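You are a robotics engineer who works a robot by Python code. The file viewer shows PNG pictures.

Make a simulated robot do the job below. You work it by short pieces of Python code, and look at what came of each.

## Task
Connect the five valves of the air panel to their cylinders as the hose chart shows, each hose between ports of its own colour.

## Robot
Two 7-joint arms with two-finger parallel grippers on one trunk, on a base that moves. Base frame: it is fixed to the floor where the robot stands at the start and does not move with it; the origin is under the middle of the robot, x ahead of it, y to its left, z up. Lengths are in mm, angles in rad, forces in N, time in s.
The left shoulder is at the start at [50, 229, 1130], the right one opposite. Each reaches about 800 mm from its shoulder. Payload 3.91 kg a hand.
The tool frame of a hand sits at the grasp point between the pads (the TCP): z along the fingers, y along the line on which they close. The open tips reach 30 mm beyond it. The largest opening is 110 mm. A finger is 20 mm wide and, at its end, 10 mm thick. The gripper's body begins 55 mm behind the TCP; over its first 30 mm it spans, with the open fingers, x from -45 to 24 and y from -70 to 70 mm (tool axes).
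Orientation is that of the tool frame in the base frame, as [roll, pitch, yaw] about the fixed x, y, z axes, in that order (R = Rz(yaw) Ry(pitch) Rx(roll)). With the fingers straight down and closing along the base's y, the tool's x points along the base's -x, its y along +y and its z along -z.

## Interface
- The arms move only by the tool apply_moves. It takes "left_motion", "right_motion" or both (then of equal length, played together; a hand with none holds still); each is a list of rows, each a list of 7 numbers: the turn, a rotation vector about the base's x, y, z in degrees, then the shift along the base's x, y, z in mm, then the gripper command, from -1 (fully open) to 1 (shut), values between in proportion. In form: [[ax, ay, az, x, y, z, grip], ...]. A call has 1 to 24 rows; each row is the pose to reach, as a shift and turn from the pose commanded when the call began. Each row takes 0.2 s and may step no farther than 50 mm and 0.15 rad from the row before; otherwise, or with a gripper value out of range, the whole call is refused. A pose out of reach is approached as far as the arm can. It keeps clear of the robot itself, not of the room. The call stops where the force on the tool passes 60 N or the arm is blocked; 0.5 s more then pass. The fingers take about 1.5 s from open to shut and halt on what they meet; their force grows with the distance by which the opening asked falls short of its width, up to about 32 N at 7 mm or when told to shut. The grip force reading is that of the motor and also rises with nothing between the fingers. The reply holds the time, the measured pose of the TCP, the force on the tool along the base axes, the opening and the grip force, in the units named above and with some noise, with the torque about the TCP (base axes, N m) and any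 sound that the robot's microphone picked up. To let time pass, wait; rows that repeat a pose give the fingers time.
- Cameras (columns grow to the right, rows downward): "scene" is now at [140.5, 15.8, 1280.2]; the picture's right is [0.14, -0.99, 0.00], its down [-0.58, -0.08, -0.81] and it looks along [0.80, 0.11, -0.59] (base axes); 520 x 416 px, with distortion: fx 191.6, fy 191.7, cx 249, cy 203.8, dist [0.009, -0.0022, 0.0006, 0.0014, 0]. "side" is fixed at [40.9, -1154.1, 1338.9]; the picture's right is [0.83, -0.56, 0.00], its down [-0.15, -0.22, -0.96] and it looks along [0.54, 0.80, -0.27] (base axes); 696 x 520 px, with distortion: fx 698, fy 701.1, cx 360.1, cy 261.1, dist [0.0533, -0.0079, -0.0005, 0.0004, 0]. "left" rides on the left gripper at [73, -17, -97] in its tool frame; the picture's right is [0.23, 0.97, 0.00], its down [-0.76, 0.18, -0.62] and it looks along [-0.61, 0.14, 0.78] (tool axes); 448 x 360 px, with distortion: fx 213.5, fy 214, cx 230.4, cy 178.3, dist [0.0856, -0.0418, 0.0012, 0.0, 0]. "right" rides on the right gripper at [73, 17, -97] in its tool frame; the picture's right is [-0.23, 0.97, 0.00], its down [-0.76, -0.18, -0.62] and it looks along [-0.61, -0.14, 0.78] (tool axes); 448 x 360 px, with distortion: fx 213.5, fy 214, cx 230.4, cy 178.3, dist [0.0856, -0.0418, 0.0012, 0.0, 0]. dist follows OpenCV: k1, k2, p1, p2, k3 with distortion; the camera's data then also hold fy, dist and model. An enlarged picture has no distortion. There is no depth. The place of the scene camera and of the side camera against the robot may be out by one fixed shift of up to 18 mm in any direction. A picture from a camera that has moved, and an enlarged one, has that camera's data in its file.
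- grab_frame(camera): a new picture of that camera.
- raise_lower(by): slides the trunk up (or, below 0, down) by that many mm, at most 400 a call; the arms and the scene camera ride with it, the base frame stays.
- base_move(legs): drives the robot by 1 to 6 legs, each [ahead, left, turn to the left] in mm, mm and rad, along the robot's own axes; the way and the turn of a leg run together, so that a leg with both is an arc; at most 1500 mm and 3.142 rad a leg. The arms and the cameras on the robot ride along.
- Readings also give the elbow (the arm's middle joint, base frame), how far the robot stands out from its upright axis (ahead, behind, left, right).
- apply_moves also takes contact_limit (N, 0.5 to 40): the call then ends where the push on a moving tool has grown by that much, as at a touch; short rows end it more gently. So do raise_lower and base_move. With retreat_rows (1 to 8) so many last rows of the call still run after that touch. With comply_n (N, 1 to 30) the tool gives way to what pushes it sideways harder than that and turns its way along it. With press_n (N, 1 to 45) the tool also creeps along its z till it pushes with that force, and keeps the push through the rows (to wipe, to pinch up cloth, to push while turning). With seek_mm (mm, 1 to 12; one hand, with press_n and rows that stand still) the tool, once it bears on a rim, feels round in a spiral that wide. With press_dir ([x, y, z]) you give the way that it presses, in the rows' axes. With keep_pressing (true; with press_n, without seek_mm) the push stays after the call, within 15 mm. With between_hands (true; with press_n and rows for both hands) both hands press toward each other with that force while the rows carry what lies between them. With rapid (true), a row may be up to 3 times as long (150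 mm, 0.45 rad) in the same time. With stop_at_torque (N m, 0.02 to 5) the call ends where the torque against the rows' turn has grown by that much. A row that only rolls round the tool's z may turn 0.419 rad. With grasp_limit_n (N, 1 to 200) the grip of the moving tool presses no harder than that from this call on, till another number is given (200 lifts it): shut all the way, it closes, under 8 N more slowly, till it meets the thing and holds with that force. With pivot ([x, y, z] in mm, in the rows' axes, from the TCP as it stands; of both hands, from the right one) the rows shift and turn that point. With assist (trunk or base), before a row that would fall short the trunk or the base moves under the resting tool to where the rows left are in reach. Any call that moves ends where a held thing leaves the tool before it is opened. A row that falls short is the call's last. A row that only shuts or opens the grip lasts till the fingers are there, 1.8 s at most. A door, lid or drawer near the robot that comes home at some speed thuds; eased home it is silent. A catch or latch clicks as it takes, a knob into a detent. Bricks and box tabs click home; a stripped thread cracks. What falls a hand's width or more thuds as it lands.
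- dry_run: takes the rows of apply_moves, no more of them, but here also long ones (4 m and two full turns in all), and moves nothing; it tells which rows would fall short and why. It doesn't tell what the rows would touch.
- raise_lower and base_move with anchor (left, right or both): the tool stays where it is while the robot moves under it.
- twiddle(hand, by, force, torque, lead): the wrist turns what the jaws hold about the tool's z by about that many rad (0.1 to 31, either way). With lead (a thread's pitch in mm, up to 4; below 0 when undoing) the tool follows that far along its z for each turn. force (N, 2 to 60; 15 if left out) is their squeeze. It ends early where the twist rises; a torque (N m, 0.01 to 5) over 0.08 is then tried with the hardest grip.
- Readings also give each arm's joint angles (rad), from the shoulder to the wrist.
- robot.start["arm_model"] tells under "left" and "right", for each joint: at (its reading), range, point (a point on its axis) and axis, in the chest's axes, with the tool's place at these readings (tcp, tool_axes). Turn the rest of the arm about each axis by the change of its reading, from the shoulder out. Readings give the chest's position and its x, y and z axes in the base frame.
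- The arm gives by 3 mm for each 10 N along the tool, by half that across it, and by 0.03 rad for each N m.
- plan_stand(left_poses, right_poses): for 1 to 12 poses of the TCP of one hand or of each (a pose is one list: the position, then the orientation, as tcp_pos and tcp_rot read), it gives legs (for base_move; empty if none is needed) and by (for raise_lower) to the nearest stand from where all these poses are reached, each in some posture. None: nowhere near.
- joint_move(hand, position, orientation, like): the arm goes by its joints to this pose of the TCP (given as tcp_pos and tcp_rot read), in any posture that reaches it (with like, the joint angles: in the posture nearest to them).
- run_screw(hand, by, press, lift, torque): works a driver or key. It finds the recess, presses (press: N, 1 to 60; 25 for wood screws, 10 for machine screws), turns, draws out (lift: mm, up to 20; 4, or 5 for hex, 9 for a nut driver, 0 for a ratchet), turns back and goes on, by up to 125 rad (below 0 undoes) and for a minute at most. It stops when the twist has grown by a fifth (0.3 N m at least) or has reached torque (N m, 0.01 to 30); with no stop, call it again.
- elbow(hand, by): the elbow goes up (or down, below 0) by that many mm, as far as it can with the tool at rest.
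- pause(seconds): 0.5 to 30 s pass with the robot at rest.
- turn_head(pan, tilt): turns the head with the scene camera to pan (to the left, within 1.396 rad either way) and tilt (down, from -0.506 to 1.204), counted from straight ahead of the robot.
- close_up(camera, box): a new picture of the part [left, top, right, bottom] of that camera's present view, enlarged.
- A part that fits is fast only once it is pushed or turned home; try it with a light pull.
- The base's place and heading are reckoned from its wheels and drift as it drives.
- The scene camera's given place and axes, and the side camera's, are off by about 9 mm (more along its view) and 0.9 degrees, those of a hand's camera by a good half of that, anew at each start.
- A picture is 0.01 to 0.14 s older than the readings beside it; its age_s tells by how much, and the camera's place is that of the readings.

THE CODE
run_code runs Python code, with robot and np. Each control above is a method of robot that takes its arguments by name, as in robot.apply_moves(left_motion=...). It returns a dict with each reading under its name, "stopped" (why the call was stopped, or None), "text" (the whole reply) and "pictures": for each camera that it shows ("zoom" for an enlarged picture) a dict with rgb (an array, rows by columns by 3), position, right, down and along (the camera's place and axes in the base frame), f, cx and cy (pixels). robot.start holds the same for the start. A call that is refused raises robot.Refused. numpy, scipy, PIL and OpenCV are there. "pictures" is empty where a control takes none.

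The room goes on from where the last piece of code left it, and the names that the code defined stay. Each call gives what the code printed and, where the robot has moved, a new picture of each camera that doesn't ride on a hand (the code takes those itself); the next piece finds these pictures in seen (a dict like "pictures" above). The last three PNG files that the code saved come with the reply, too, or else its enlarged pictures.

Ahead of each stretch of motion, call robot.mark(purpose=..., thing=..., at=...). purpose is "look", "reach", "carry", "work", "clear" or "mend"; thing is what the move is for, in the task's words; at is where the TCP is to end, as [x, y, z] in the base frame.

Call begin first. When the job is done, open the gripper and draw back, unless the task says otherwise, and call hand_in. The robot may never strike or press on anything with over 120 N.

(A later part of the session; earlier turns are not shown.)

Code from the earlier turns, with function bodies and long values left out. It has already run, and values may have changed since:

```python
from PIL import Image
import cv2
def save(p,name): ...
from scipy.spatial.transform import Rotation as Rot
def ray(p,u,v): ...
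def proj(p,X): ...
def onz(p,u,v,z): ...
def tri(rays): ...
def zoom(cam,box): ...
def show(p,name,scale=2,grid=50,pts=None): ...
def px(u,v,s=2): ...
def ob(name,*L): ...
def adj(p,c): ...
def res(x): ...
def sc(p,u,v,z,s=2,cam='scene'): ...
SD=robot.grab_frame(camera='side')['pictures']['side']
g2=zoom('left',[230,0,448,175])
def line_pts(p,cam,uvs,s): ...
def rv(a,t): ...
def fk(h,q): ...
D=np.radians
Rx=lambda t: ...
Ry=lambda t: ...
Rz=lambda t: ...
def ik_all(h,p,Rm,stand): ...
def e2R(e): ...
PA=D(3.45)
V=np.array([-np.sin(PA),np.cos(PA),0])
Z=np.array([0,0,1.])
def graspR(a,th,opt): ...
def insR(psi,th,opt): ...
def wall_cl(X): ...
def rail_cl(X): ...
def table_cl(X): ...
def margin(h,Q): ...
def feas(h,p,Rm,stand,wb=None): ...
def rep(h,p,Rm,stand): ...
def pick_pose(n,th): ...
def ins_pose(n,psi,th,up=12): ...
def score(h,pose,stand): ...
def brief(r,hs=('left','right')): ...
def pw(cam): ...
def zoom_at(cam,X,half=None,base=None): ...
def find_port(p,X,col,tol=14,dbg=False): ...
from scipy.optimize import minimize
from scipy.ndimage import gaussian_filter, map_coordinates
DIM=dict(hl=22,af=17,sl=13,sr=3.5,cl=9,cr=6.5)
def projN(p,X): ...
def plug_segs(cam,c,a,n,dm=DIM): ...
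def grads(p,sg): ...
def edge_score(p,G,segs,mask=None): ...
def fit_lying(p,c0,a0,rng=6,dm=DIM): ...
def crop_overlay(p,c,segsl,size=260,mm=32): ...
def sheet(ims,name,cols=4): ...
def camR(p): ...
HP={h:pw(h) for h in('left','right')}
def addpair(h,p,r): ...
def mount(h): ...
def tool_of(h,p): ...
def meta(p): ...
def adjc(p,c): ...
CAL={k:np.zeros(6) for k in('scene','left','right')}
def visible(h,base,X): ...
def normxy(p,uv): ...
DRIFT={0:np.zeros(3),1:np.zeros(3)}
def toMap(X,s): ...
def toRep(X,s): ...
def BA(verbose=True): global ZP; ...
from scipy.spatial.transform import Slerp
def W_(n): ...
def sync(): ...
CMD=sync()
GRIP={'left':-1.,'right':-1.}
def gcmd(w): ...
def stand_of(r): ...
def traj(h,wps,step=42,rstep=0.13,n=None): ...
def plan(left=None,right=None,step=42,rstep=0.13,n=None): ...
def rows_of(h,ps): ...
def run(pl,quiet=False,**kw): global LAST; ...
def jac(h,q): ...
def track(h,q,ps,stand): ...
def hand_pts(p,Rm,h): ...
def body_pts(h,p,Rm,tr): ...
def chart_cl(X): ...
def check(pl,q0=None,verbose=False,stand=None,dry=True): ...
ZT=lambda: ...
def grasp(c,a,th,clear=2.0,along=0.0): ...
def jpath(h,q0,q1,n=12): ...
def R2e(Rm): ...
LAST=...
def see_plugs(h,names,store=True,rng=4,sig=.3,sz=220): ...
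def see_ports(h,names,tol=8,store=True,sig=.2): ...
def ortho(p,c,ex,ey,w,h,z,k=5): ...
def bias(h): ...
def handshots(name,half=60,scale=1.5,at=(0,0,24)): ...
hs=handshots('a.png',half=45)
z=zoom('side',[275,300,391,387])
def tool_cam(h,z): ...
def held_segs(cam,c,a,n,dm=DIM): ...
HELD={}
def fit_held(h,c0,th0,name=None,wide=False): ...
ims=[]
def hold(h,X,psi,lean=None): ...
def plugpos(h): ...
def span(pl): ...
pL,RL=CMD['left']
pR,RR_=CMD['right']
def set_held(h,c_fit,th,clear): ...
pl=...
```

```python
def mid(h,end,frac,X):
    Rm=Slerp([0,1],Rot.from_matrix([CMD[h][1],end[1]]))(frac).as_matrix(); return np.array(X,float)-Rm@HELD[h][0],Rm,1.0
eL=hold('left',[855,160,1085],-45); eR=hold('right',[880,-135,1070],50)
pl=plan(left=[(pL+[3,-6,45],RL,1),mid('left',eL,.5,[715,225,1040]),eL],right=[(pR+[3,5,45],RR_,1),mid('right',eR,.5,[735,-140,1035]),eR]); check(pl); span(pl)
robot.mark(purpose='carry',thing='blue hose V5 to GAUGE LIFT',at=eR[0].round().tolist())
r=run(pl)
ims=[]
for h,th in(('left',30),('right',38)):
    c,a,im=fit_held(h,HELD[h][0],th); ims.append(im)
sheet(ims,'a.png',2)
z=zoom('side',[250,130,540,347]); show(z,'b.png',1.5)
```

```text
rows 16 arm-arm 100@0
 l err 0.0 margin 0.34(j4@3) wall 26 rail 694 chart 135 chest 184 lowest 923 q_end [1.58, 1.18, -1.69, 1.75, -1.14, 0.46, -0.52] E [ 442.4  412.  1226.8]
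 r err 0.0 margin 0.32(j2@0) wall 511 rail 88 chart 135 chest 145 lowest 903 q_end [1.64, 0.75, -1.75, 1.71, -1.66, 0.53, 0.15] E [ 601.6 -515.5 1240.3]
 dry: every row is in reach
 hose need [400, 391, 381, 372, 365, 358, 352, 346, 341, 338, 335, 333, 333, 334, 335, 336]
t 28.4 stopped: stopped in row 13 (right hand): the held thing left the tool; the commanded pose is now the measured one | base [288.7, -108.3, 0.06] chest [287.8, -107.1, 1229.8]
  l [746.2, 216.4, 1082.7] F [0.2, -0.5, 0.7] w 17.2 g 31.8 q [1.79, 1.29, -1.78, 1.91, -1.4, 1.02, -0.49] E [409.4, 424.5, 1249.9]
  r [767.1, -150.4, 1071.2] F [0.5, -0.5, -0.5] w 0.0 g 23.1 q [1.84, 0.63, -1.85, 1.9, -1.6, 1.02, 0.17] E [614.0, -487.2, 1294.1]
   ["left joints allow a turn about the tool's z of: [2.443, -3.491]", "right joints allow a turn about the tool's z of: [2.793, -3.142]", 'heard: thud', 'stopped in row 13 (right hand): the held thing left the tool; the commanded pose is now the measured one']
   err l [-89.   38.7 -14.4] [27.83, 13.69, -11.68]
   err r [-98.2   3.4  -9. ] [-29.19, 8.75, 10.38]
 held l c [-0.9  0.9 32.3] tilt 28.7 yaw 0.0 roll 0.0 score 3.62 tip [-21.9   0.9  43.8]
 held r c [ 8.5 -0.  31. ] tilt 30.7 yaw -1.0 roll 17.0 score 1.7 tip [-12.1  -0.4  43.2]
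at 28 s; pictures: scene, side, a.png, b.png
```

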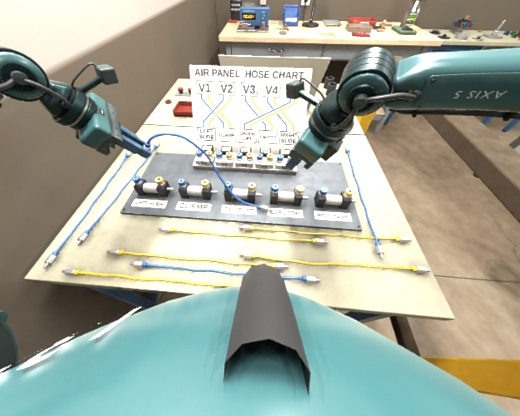

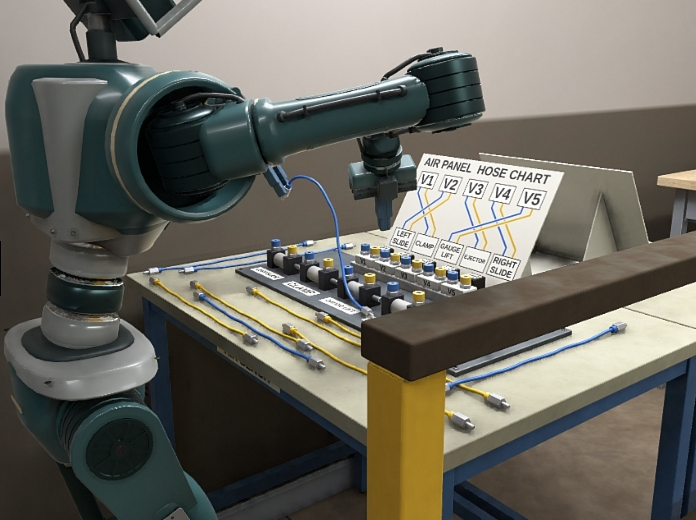

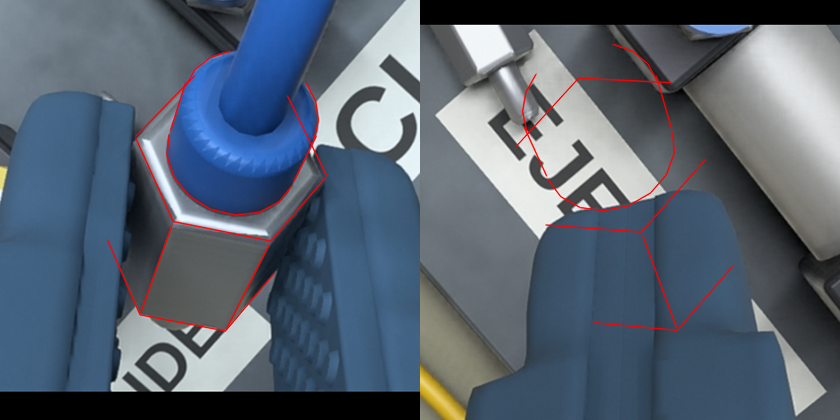

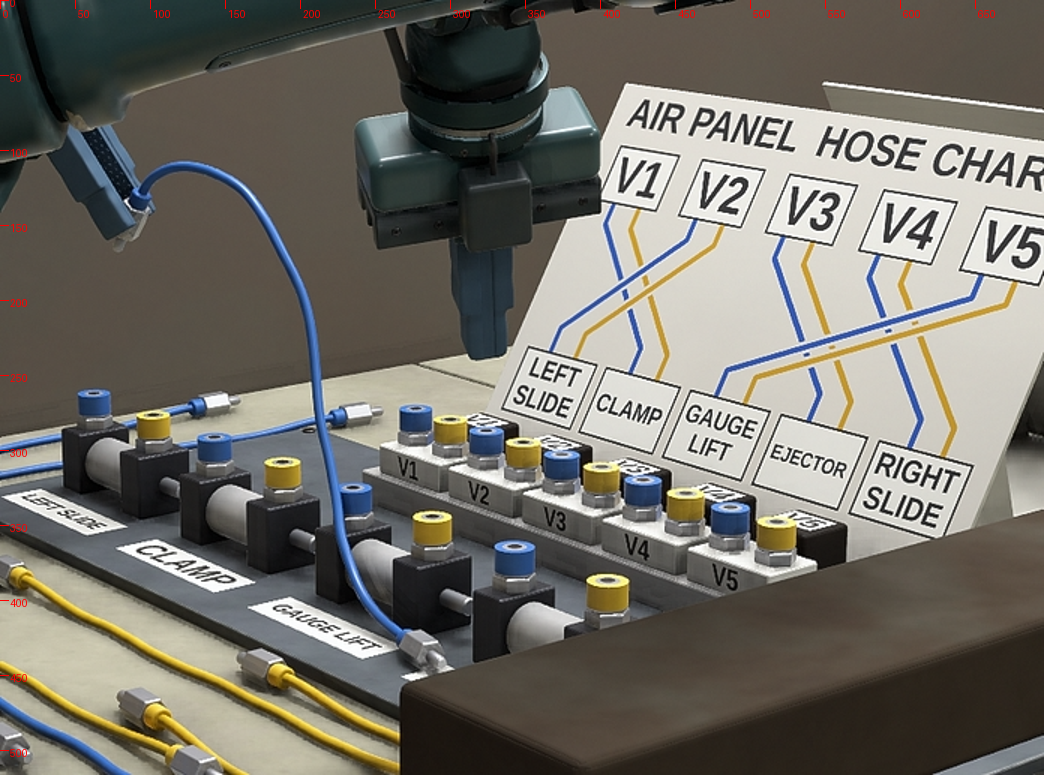

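```python
S2=pw('scene'); 
z=zoom_at('scene',[760,-80,866],base=adjc(S2,CAL['scene'])); show(z,'a.png'); fz=adjc(z,CAL['scene'])
T,Rt=tool_of('right',HP['right']); z=zoom_at('right',[755,-85,866],half=60,base=adjc(HP['right'],CAL['right'])); show(z,'b.png'); fz2=adjc(z,CAL['right'])
z=zoom('side',[310,270,426,357]); show(z,'c.png',1.5); fz3=adjc(z,CAL['side'])
print(LAST['text'])
```

```text
clock: 28.4
left_tcp_pos: [746.2, 216.4, 1082.7]
left_tcp_rot: [-2.976, -0.518, -1.058]
left_wrist_force: [0.2, -0.5, 0.7]
left_torque: [0.03, 0.02, -0.02]
left_gripper_width: 17.2
left_grasp_force: 31.8
left_joint angles: [1.794, 1.292, -1.78, 1.913, -1.405, 1.023, -0.489]
left_elbow: [409.4, 424.5, 1249.9]
right_tcp_pos: [767.1, -150.4, 1071.2]
right_tcp_rot: [3.002, -0.388, 1.209]
right_wrist_force: [0.5, -0.5, -0.5]
right_torque: [0.0, -0.04, 0.0]
right_gripper_width: 0.0
right_grasp_force: 23.1
right_joint angles: [1.843, 0.632, -1.85, 1.901, -1.595, 1.025, 0.173]
right_elbow: [614.0, -487.2, 1294.1]
left joints allow a turn about the tool's z of: [2.443, -3.491]
right joints allow a turn about the tool's z of: [2.793, -3.142]
trunk travel left (down, up): [-447.0, 56.0]
robot x, y, heading: [288.7, -108.3, 0.06]
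stands out: [519.0, 295.0, 585.0, 461.0]
chest position: [287.8, -107.1, 1229.8]
chest axes: [[0.9983, 0.059, 0.0001], [-0.059, 0.9983, 0.0], [-0.0001, 0.0, 1.0]]
head pan, tilt: [0.101, 0.918]
heard: thud
stopped in row 13 (right hand): the held thing left the tool; the commanded pose is now the measured one
at 28 s; pictures: a.png, b.png, c.png
```

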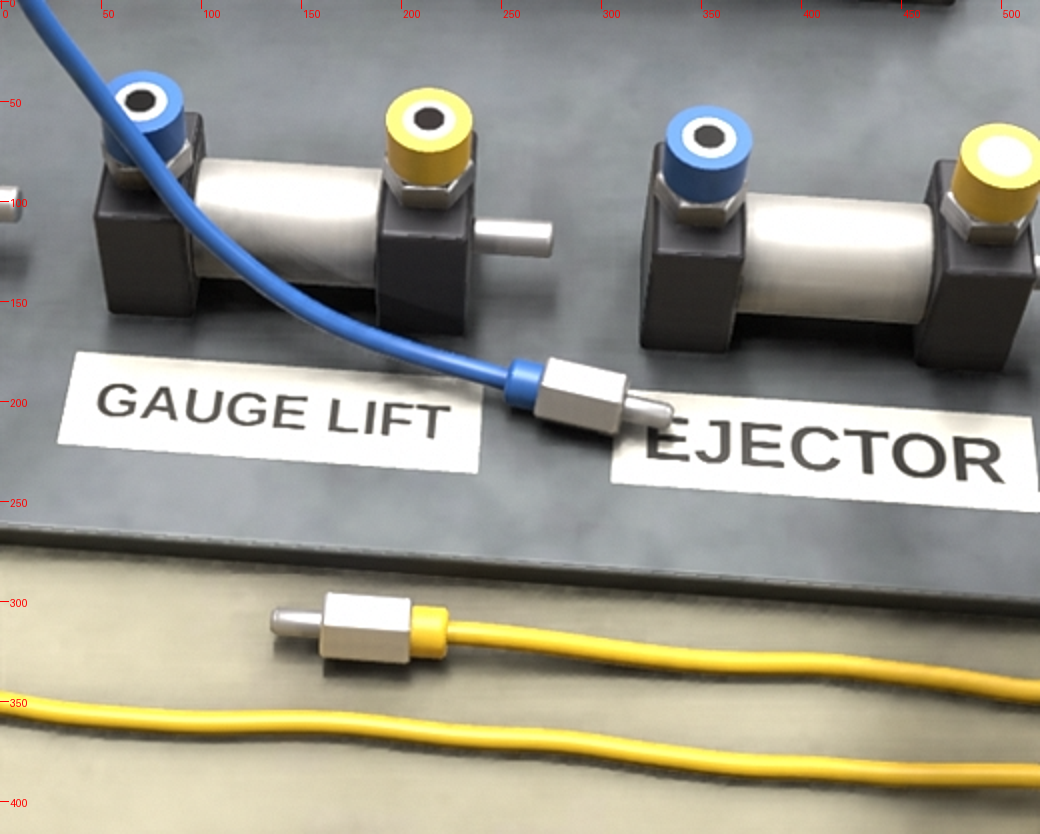

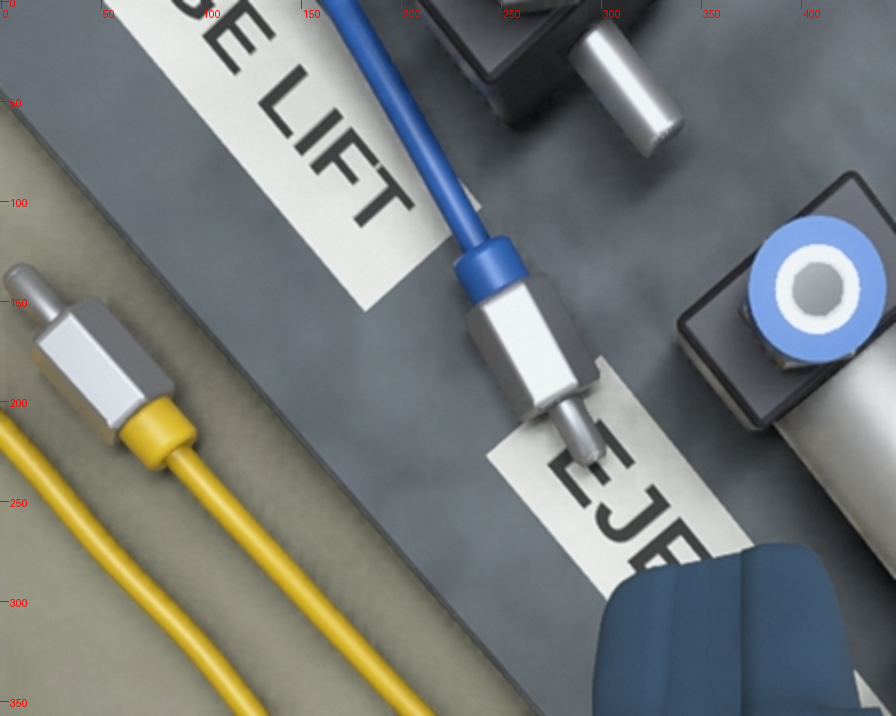

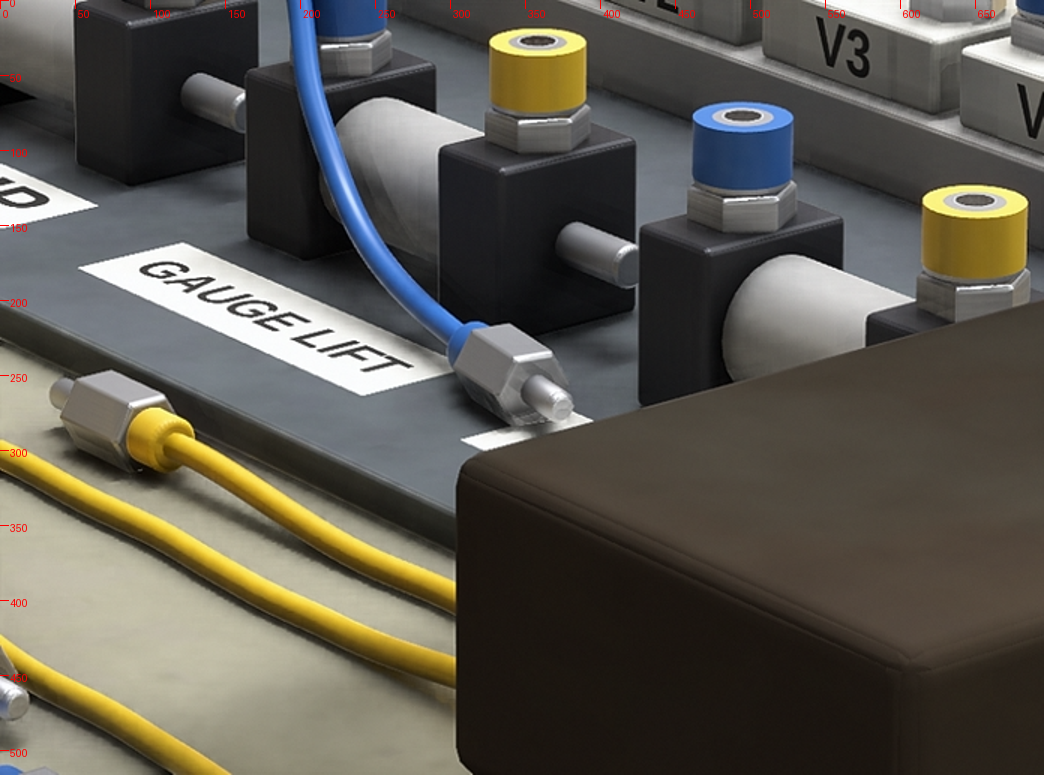

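```python
def rect_tool(h,z,c,size=520,mm=18):
    zc=tool_cam(h,z); return crop_overlay(zc,c,[],size,mm)
znow=zoom('left',[175,95,265,167])
A=rect_tool('left',hs['left'],HELD['left'][0]); B=rect_tool('left',znow,HELD['left'][0])
def eq(im):
    g=cv2.cvtColor(im,cv2.COLOR_RGB2GRAY).astype(np.float32); e=np.hypot(gaussian_filter(np.log(g+10),1.5,order=(0,1)),gaussian_filter(np.log(g+10),1.5,order=(1,0))); return np.clip(e*5000,0,255).astype(np.uint8)
sheet([A,B,np.dstack([eq(A),eq(B),eq(B)])],'a.png',3)
c,a=fit_lying(fz2,np.array([762,-86,866.]),np.array([-.12,-.99,0]),rng=9); print(c,a)
c2,a2=fit_lying(fz,c,a,rng=5); print(c2,a2)
X,e=tri([ray(fz2,*projN(fz2,[c])[0]),ray(fz,*projN(fz,[c2])[0]),ray(fz3,*px(508,373,1.5))]); print(X,e)
sheet([crop_overlay(fz2,c,plug_segs(fz2['position'],c,a,Z),400),crop_overlay(fz,c2,plug_segs(fz['position'],c2,a2,Z),400),crop_overlay(fz3,X,plug_segs(fz3['position'],X,a2,Z),400)],'b.png',3)
```

```text
[770.  -93.8 866. ] [-0.1 -1.   0. ]
[770.4 -94.5 866. ] [-0. -1.  0.]
[769.4 -93.9 866.4] [0.6576671786263422, 0.8367658175609283, 1.3088641806963264]
at 28 s; pictures: a.png, b.png
```

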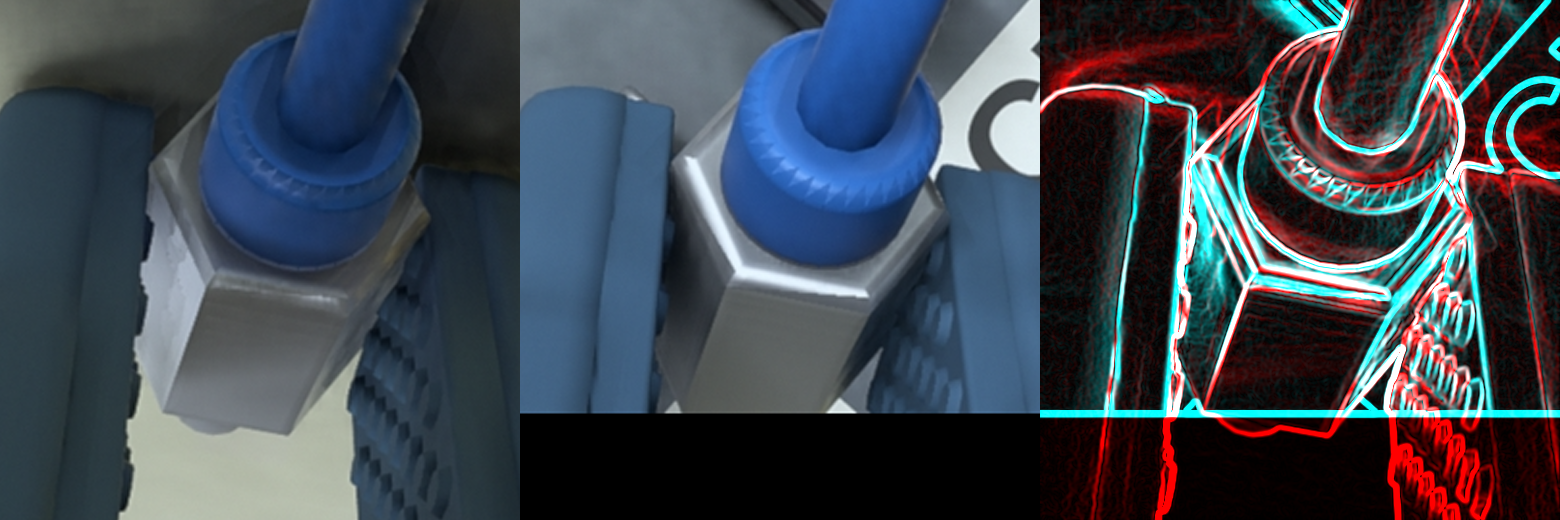

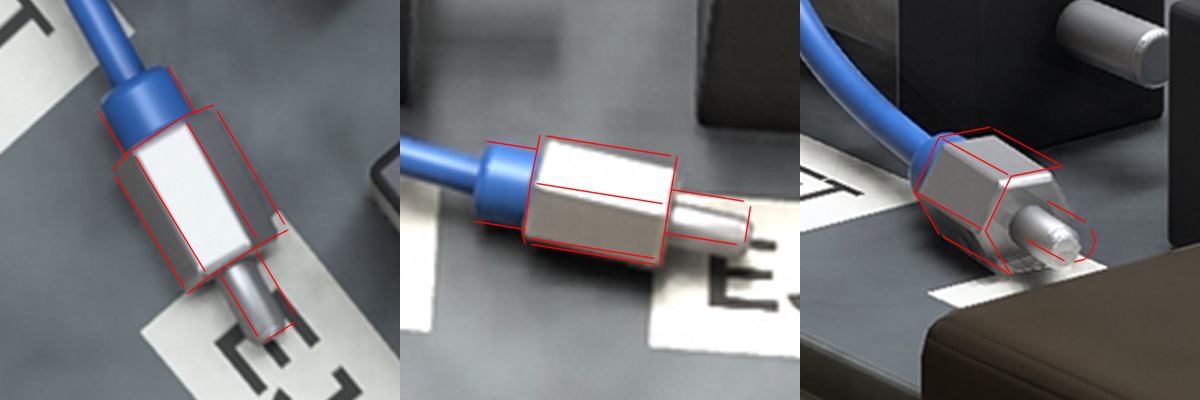

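```python
def est(h,r=None):
    """best estimate of the tool pose from the reading and the picture's pose"""
    r=r or LAST; a=tool_of(h,HP[h]); return (a[0]+np.array(r[h+'_tcp_pos']))/2,Rot.from_matrix([a[1],e2R(r[h+'_tcp_rot'])]).mean().as_matrix()
CMD['left']=est('left'); CMD['right']=est('right'); GRIP['right']=1.0
print(plugpos('left'),CMD['left'][1]@HELD['left'][1]*100)
Rl=CMD['left'][1]; cl=Rl@HELD['left'][0]
HELD['right']=(np.array([0,0,20.]),np.array([-np.cos(D(38)),0,np.sin(D(38))]))
pre=hold('right',[715,-135,955],55)
pl=plan(left=[(np.array([752,130,1125])-cl,Rl,1),(np.array([742,45,1158])-cl,Rl,1)],right=[(pre[0],pre[1],gcmd(45))],step=25); check(pl)
```

```text
[ 758.2  205.  1059.8] [-17.8  48.3 -85.7]
rows 9 arm-arm 204@8
 l err 0.0 margin 0.47(j4@8) wall 29 rail 612 chart 135 chest 193 lowest 1113 q_end [1.99, 0.93, -1.68, 2.04, -1.43, 1.15, 0.07] E [ 494.6  371.7 1309.6]
 r err 0.0 margin 0.27(j5@8) wall 634 rail 8 chart 135 chest 137 lowest 973 q_end [1.3, 0.92, -1.8, 2.18, -2.59, 0.52, 0.79] E [ 559.1 -555.8 1170. ]
 dry: every row is in reach
at 28 s; pictures: scene, side
```

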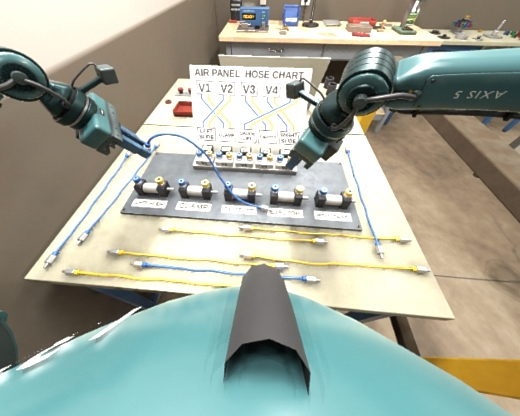

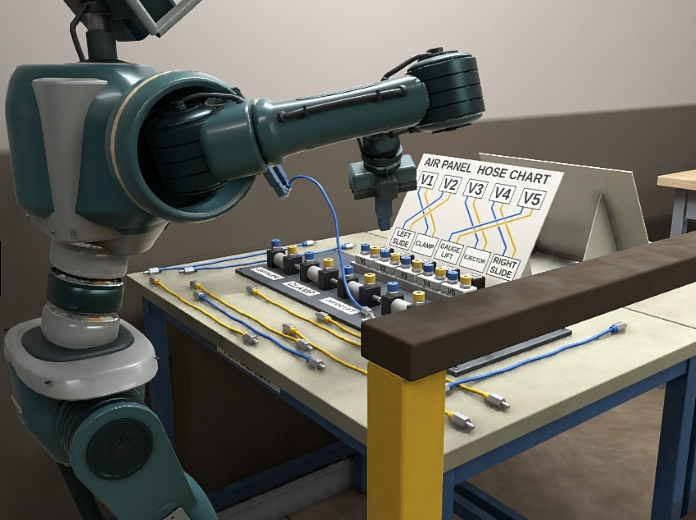

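```python
ra=zoom('scene',[360,50,520,260]); show(ra,'a.png',1.8)
rb=zoom('side',[345,200,696,420]); show(rb,'b.png',1.5)
print(ra['rgb'].shape,rb['rgb'].shape)
wl=zoom('scene',[0,0,240,192]); show(wl,'c.png',2)
```

```text
(417, 520, 3) (517, 696, 3)
at 28 s; pictures: a.png, b.png, c.png
```

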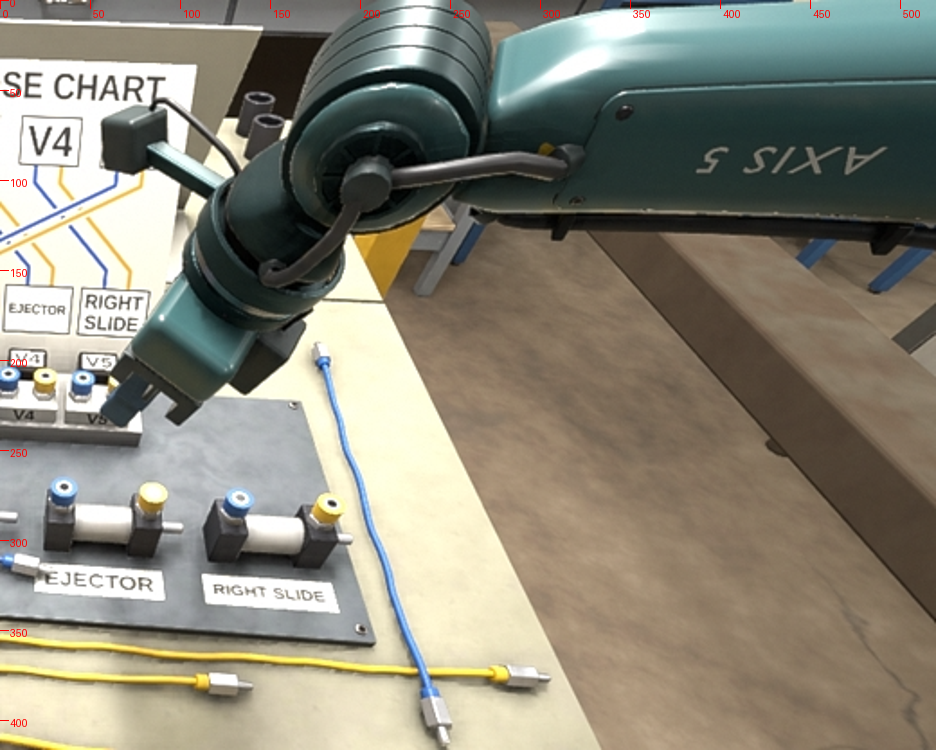

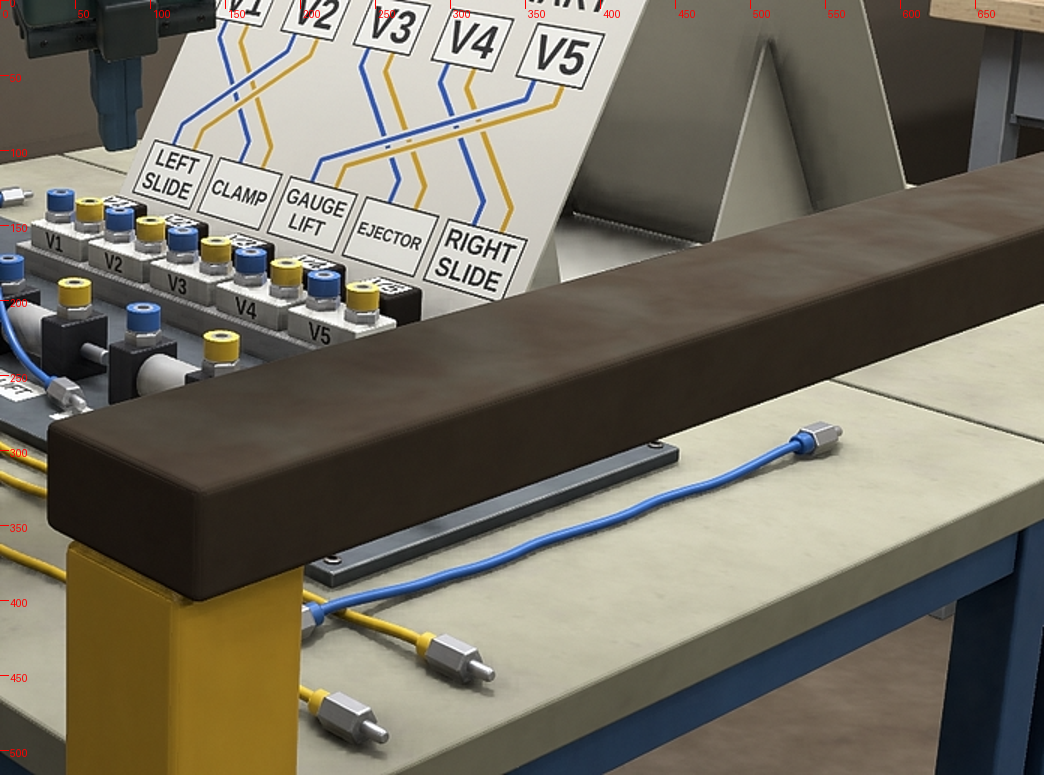

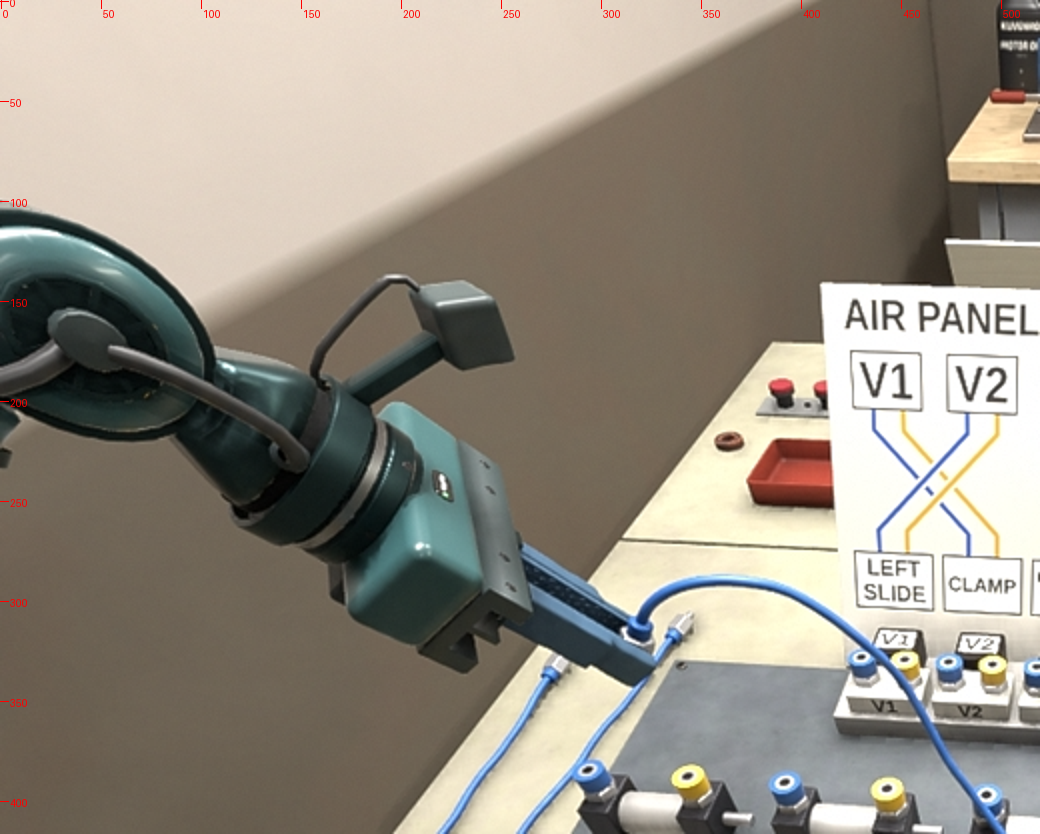

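```python
def line_uv(p,cal,uvs,s,stand):
    # least-squares line parallel to the bench depth axis: returns constraints on (v,z)
    out=[]
    for u,v in uvs:
        o,d=ray(adjc(p,cal),*px(u,v,s)); o=toMap(o,stand); d=Rz(DRIFT[stand][2])@d
        n=np.array([-d[2],d@V]); n/=np.linalg.norm(n); out.append((n,n@[o@V,o[2]]))
    return out
def solve(cs):
    A=np.array([c[0] for c in cs]); b=np.array([c[1] for c in cs]); x=np.linalg.lstsq(A,b,rcond=None)[0]; return x,(A@x-b).round(1)
print('rail top inner',solve(line_uv(ra,CAL['scene'],[(660,236),(936,508)],1.8,1)+line_uv(rb,CAL['side'],[(50,425),(520,293),(1044,153)],1.5,0)))
print('rail top outer',solve(line_uv(ra,CAL['scene'],[(780,248),(936,378)],1.8,1)+line_uv(rb,CAL['side'],[(205,492),(1044,224)],1.5,0)))
print('wall line',solve(line_uv(wl,CAL['scene'],[(230,305),(500,158),(790,3)],2,1)+line_uv(g2 if False else SD,CAL['side'],[(200,143),(696,95)],1,0)))
wz=zoom('side',[440,60,696,160]); show(wz,'a.png',1.5)
print('present model: wall v',491*0.998,' rail inner v',-622*0.998)
```

```text
rail top inner (array([-615.2, 1072.6]), array([-0.6,  0.6,  1.3, -0.7, -0.6]))
rail top outer (array([-694.5, 1074.2]), array([-0.4,  0.4,  1.7, -1.7]))
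wall line (array([ 411.9, 1174.7]), array([  1.8,  -0.7,  -4.6,  25.5, -22.1]))
present model: wall v 490.018  rail inner v -620.756
at 28 s; pictures: a.png
```

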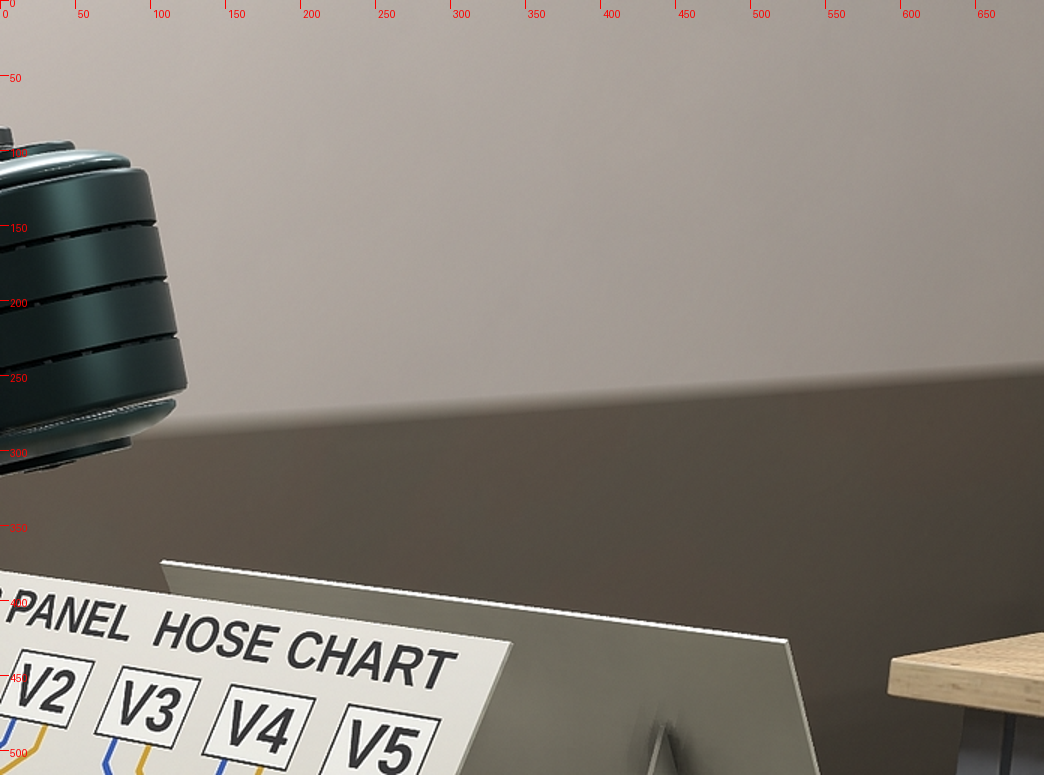

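```python
print('wall line',solve(line_uv(wl,CAL['scene'],[(230,305),(500,158),(790,3)],2,1)+line_uv(wz,CAL['side'],[(250,424),(600,399),(1000,371)],1.5,0)))
def rail_cl(X):
    v=X@V; dy=np.maximum(v+613,0)+np.maximum(-697-v,0); dz=np.maximum(X[...,2]-1076,0); dx=np.maximum(400-X[...,0],0)
    return np.sqrt(dy**2+dz**2+dx**2)
check(pl,dry=False)
```

```text
wall line (array([ 496.7, 1147.9]), array([ 3.3,  0.5, -4. ,  1.3,  0.1, -1.2]))
rows 9 arm-arm 204@8
 l err 0.0 margin 0.47(j4@8) wall 29 rail 607 chart 135 chest 193 lowest 1113 q_end [1.99, 0.93, -1.68, 2.04, -1.43, 1.15, 0.07] E [ 494.6  371.7 1309.6]
 r err 0.0 margin 0.27(j5@8) wall 634 rail 32 chart 135 chest 137 lowest 973 q_end [1.3, 0.92, -1.8, 2.18, -2.59, 0.52, 0.79] E [ 559.1 -555.8 1170. ]
at 28 s; pictures: none, as the robot has not moved
```

```python
robot.mark(purpose='mend',thing='blue hose plug that slipped out',at=pre[0].round().tolist())
r=run(pl)
S2=pw('scene'); z=zoom_at('scene',[745,-55,890],base=adjc(S2,CAL['scene'])); show(z,'a.png'); fz=adjc(z,CAL['scene'])
z=zoom('side',[280,250,396,337]); show(z,'c.png',1.5); fz3=adjc(z,CAL['side'])
Image.fromarray(HP['right']['rgb']).resize((896,720)).save('b.png')
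```

```text
t 30.9 stopped: None | base [288.7, -108.3, 0.06] chest [286.5, -106.8, 1222.1]
  l [730.4, 55.5, 1179.7] F [0.5, -0.2, -0.6] w 17.2 g 32.0 q [2.01, 0.92, -1.67, 2.03, -1.4, 1.16, 0.07] E [495.5, 368.2, 1306.2]
  r [705.8, -146.9, 968.2] F [-0.3, -0.6, 0.4] w 47.7 g 0.0 q [1.32, 0.92, -1.81, 2.19, -2.58, 0.53, 0.78] E [555.8, -553.7, 1167.3]
   ["left joints allow a turn about the tool's z of: [2.967, -2.967]", "right joints allow a turn about the tool's z of: [3.665, -4.189]"]
   err l [-0.7 -1.1  0.1] [0.09, -0.01, -0.05]
   err r [-1.   0.1  1. ] [0.08, -0.02, 0.13]
at 31 s; pictures: scene, side, a.png, c.png, b.png
```

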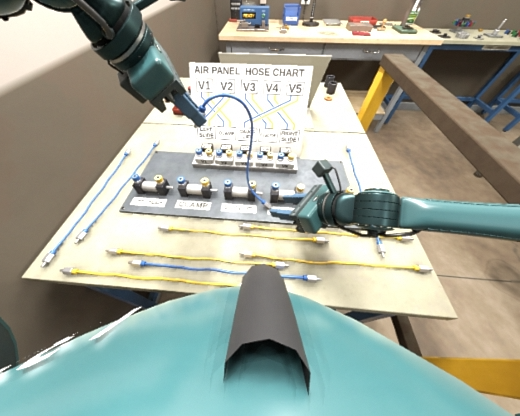

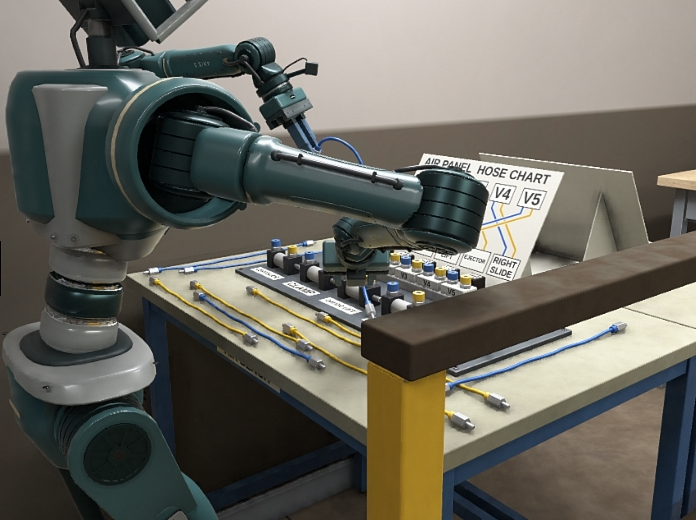

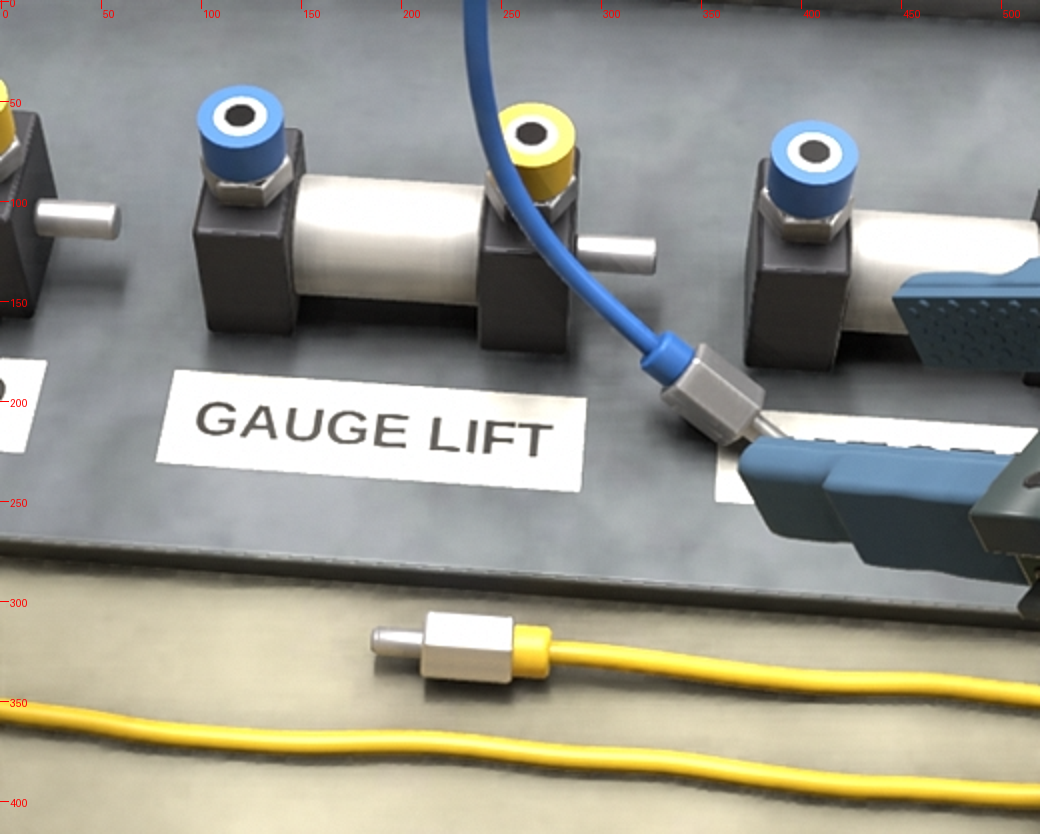

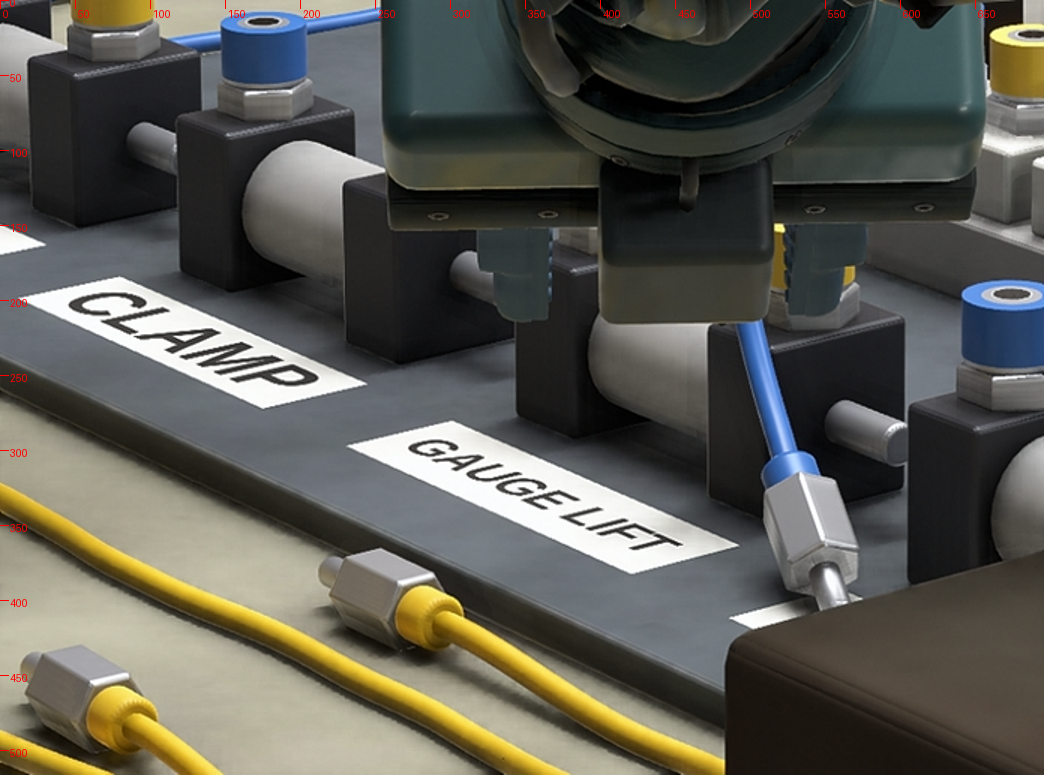

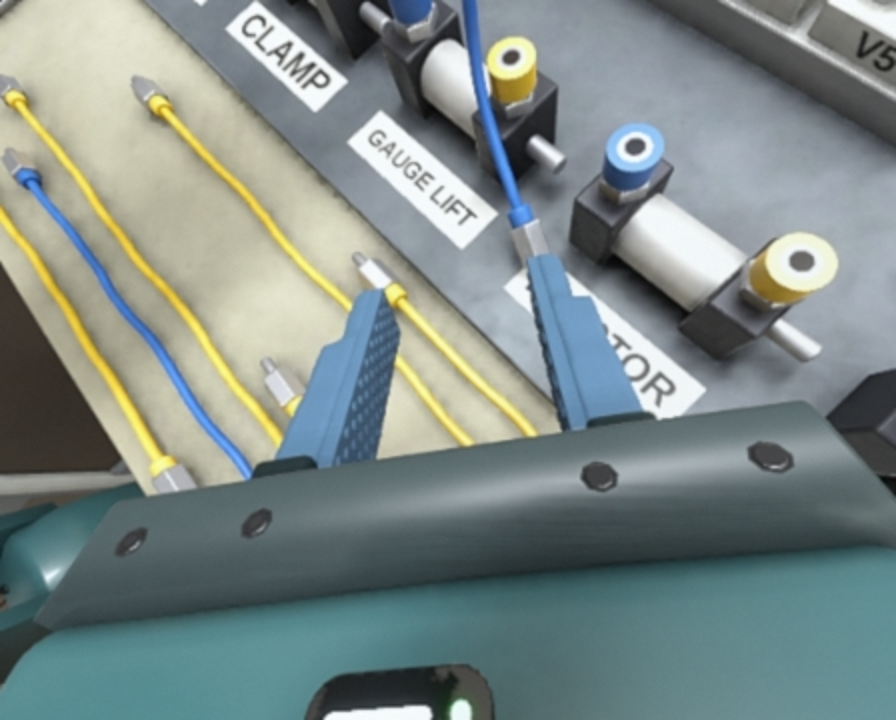

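```python
Rl=CMD['left'][1]; cl=Rl@HELD['left'][0]
pl=plan(left=[(np.array([738,-25,1190])-cl,Rl,1),(np.array([730,-22,1225])-cl,Rl,1),(np.array([713,-12,1265])-cl,Rl,1)],step=16); check(pl,dry=False)
r=run(pl)
S2=pw('scene'); z=zoom_at('scene',[741,-92,955],base=adjc(S2,CAL['scene'])); show(z,'a.png'); fz=adjc(z,CAL['scene'])
z=zoom('right',[150,20,330,164]); show(z,'b.png'); fz2=adjc(z,CAL['right'])
```

```text
rows 12 arm-arm 151@5
 l err 0.0 margin 0.49(j4@0) wall 89 rail 544 chart 135 chest 169 lowest 1191 q_end [2.19, 0.73, -1.54, 1.9, -1.22, 1.34, 0.19] E [ 510.3  327.1 1365.2]
t 33.7 stopped: None | base [288.7, -108.4, 0.06] chest [286.7, -107.1, 1221.8]
  l [702.1, -0.7, 1288.8] F [0.3, 0.1, -0.4] w 17.2 g 32.4 q [2.18, 0.73, -1.52, 1.9, -1.22, 1.35, 0.19] E [512.4, 326.4, 1363.8]
   ["left joints allow a turn about the tool's z of: [3.142, -3.316]"]
   err l [ 0.9 -0.1  1.9] [0.02, -0.02, 0.03]
at 35 s; pictures: scene, side, a.png, b.png
```

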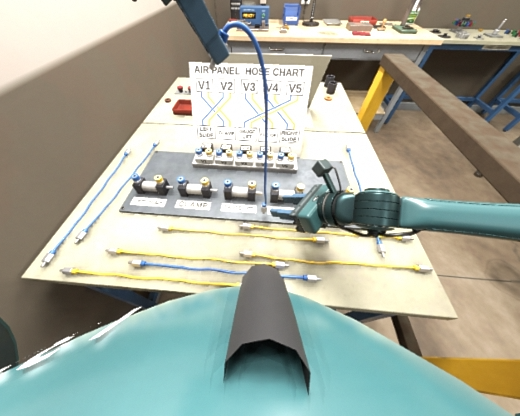

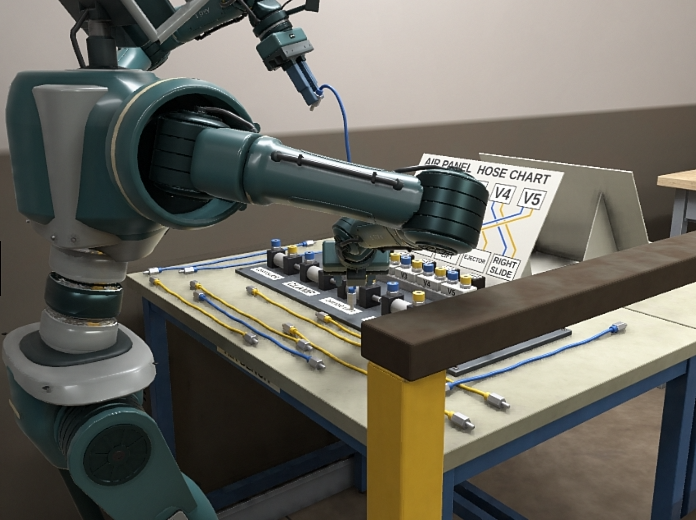

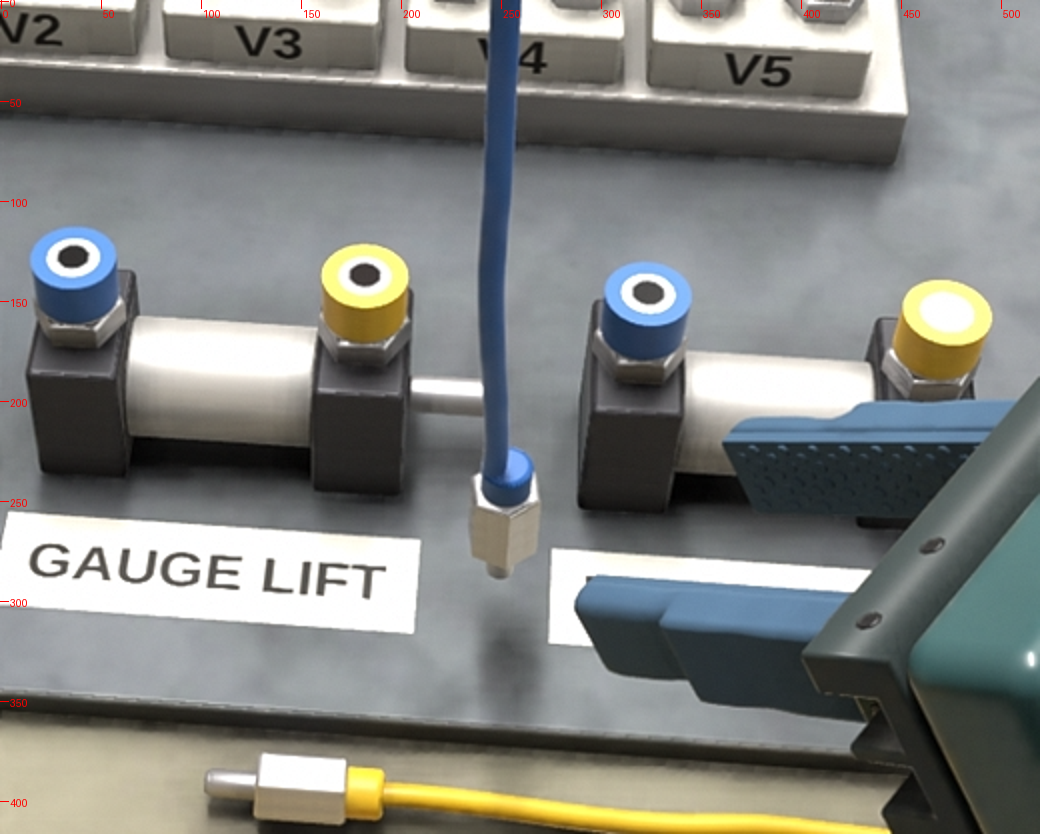

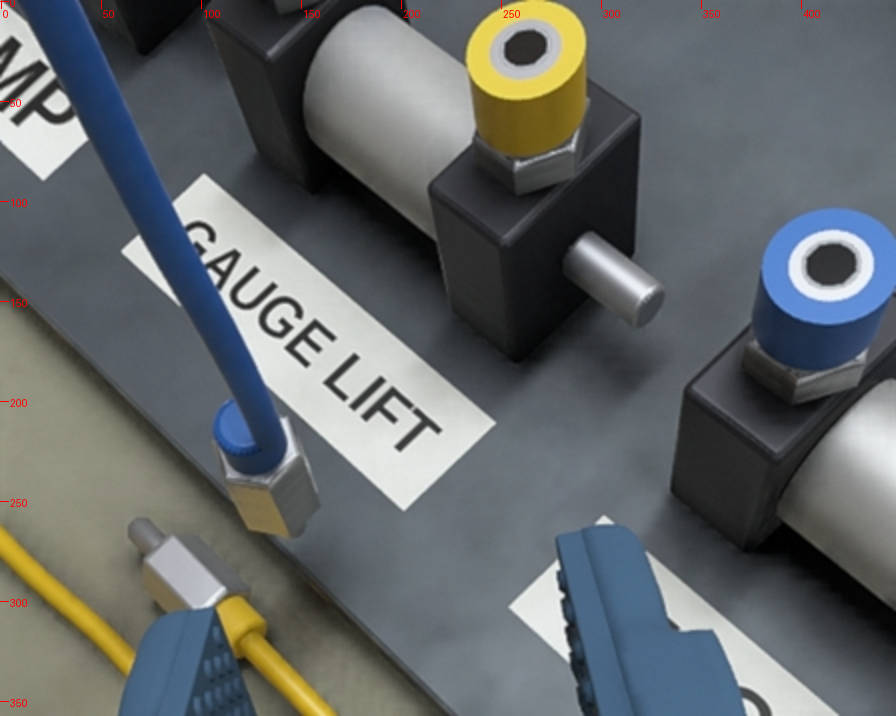

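```python
ims=[]
for i in range(8):
    r=robot.close_up(camera='right',box=[140,50,280,162]); ims.append(r['pictures']['zoom']['rgb'][::2,::2].copy() if False else cv2.resize(r['pictures']['zoom']['rgb'],(336,269))); print(r.get('taken'),r['text'][:60])
sheet(ims,'a.png',4)
fz3=adjc(zoom('side',[290,250,406,337]),CAL['side']); show(fz3,'c.png',1.5)
```

```text
None 3.23 times; it has an f, cx and cy of its own
None 3.23 times; it has an f, cx and cy of its own
None 3.23 times; it has an f, cx and cy of its own
None 3.23 times; it has an f, cx and cy of its own
None 3.23 times; it has an f, cx and cy of its own
None 3.23 times; it has an f, cx and cy of its own
None 3.23 times; it has an f, cx and cy of its own
None 3.23 times; it has an f, cx and cy of its own
at 40 s; pictures: a.png, c.png
```

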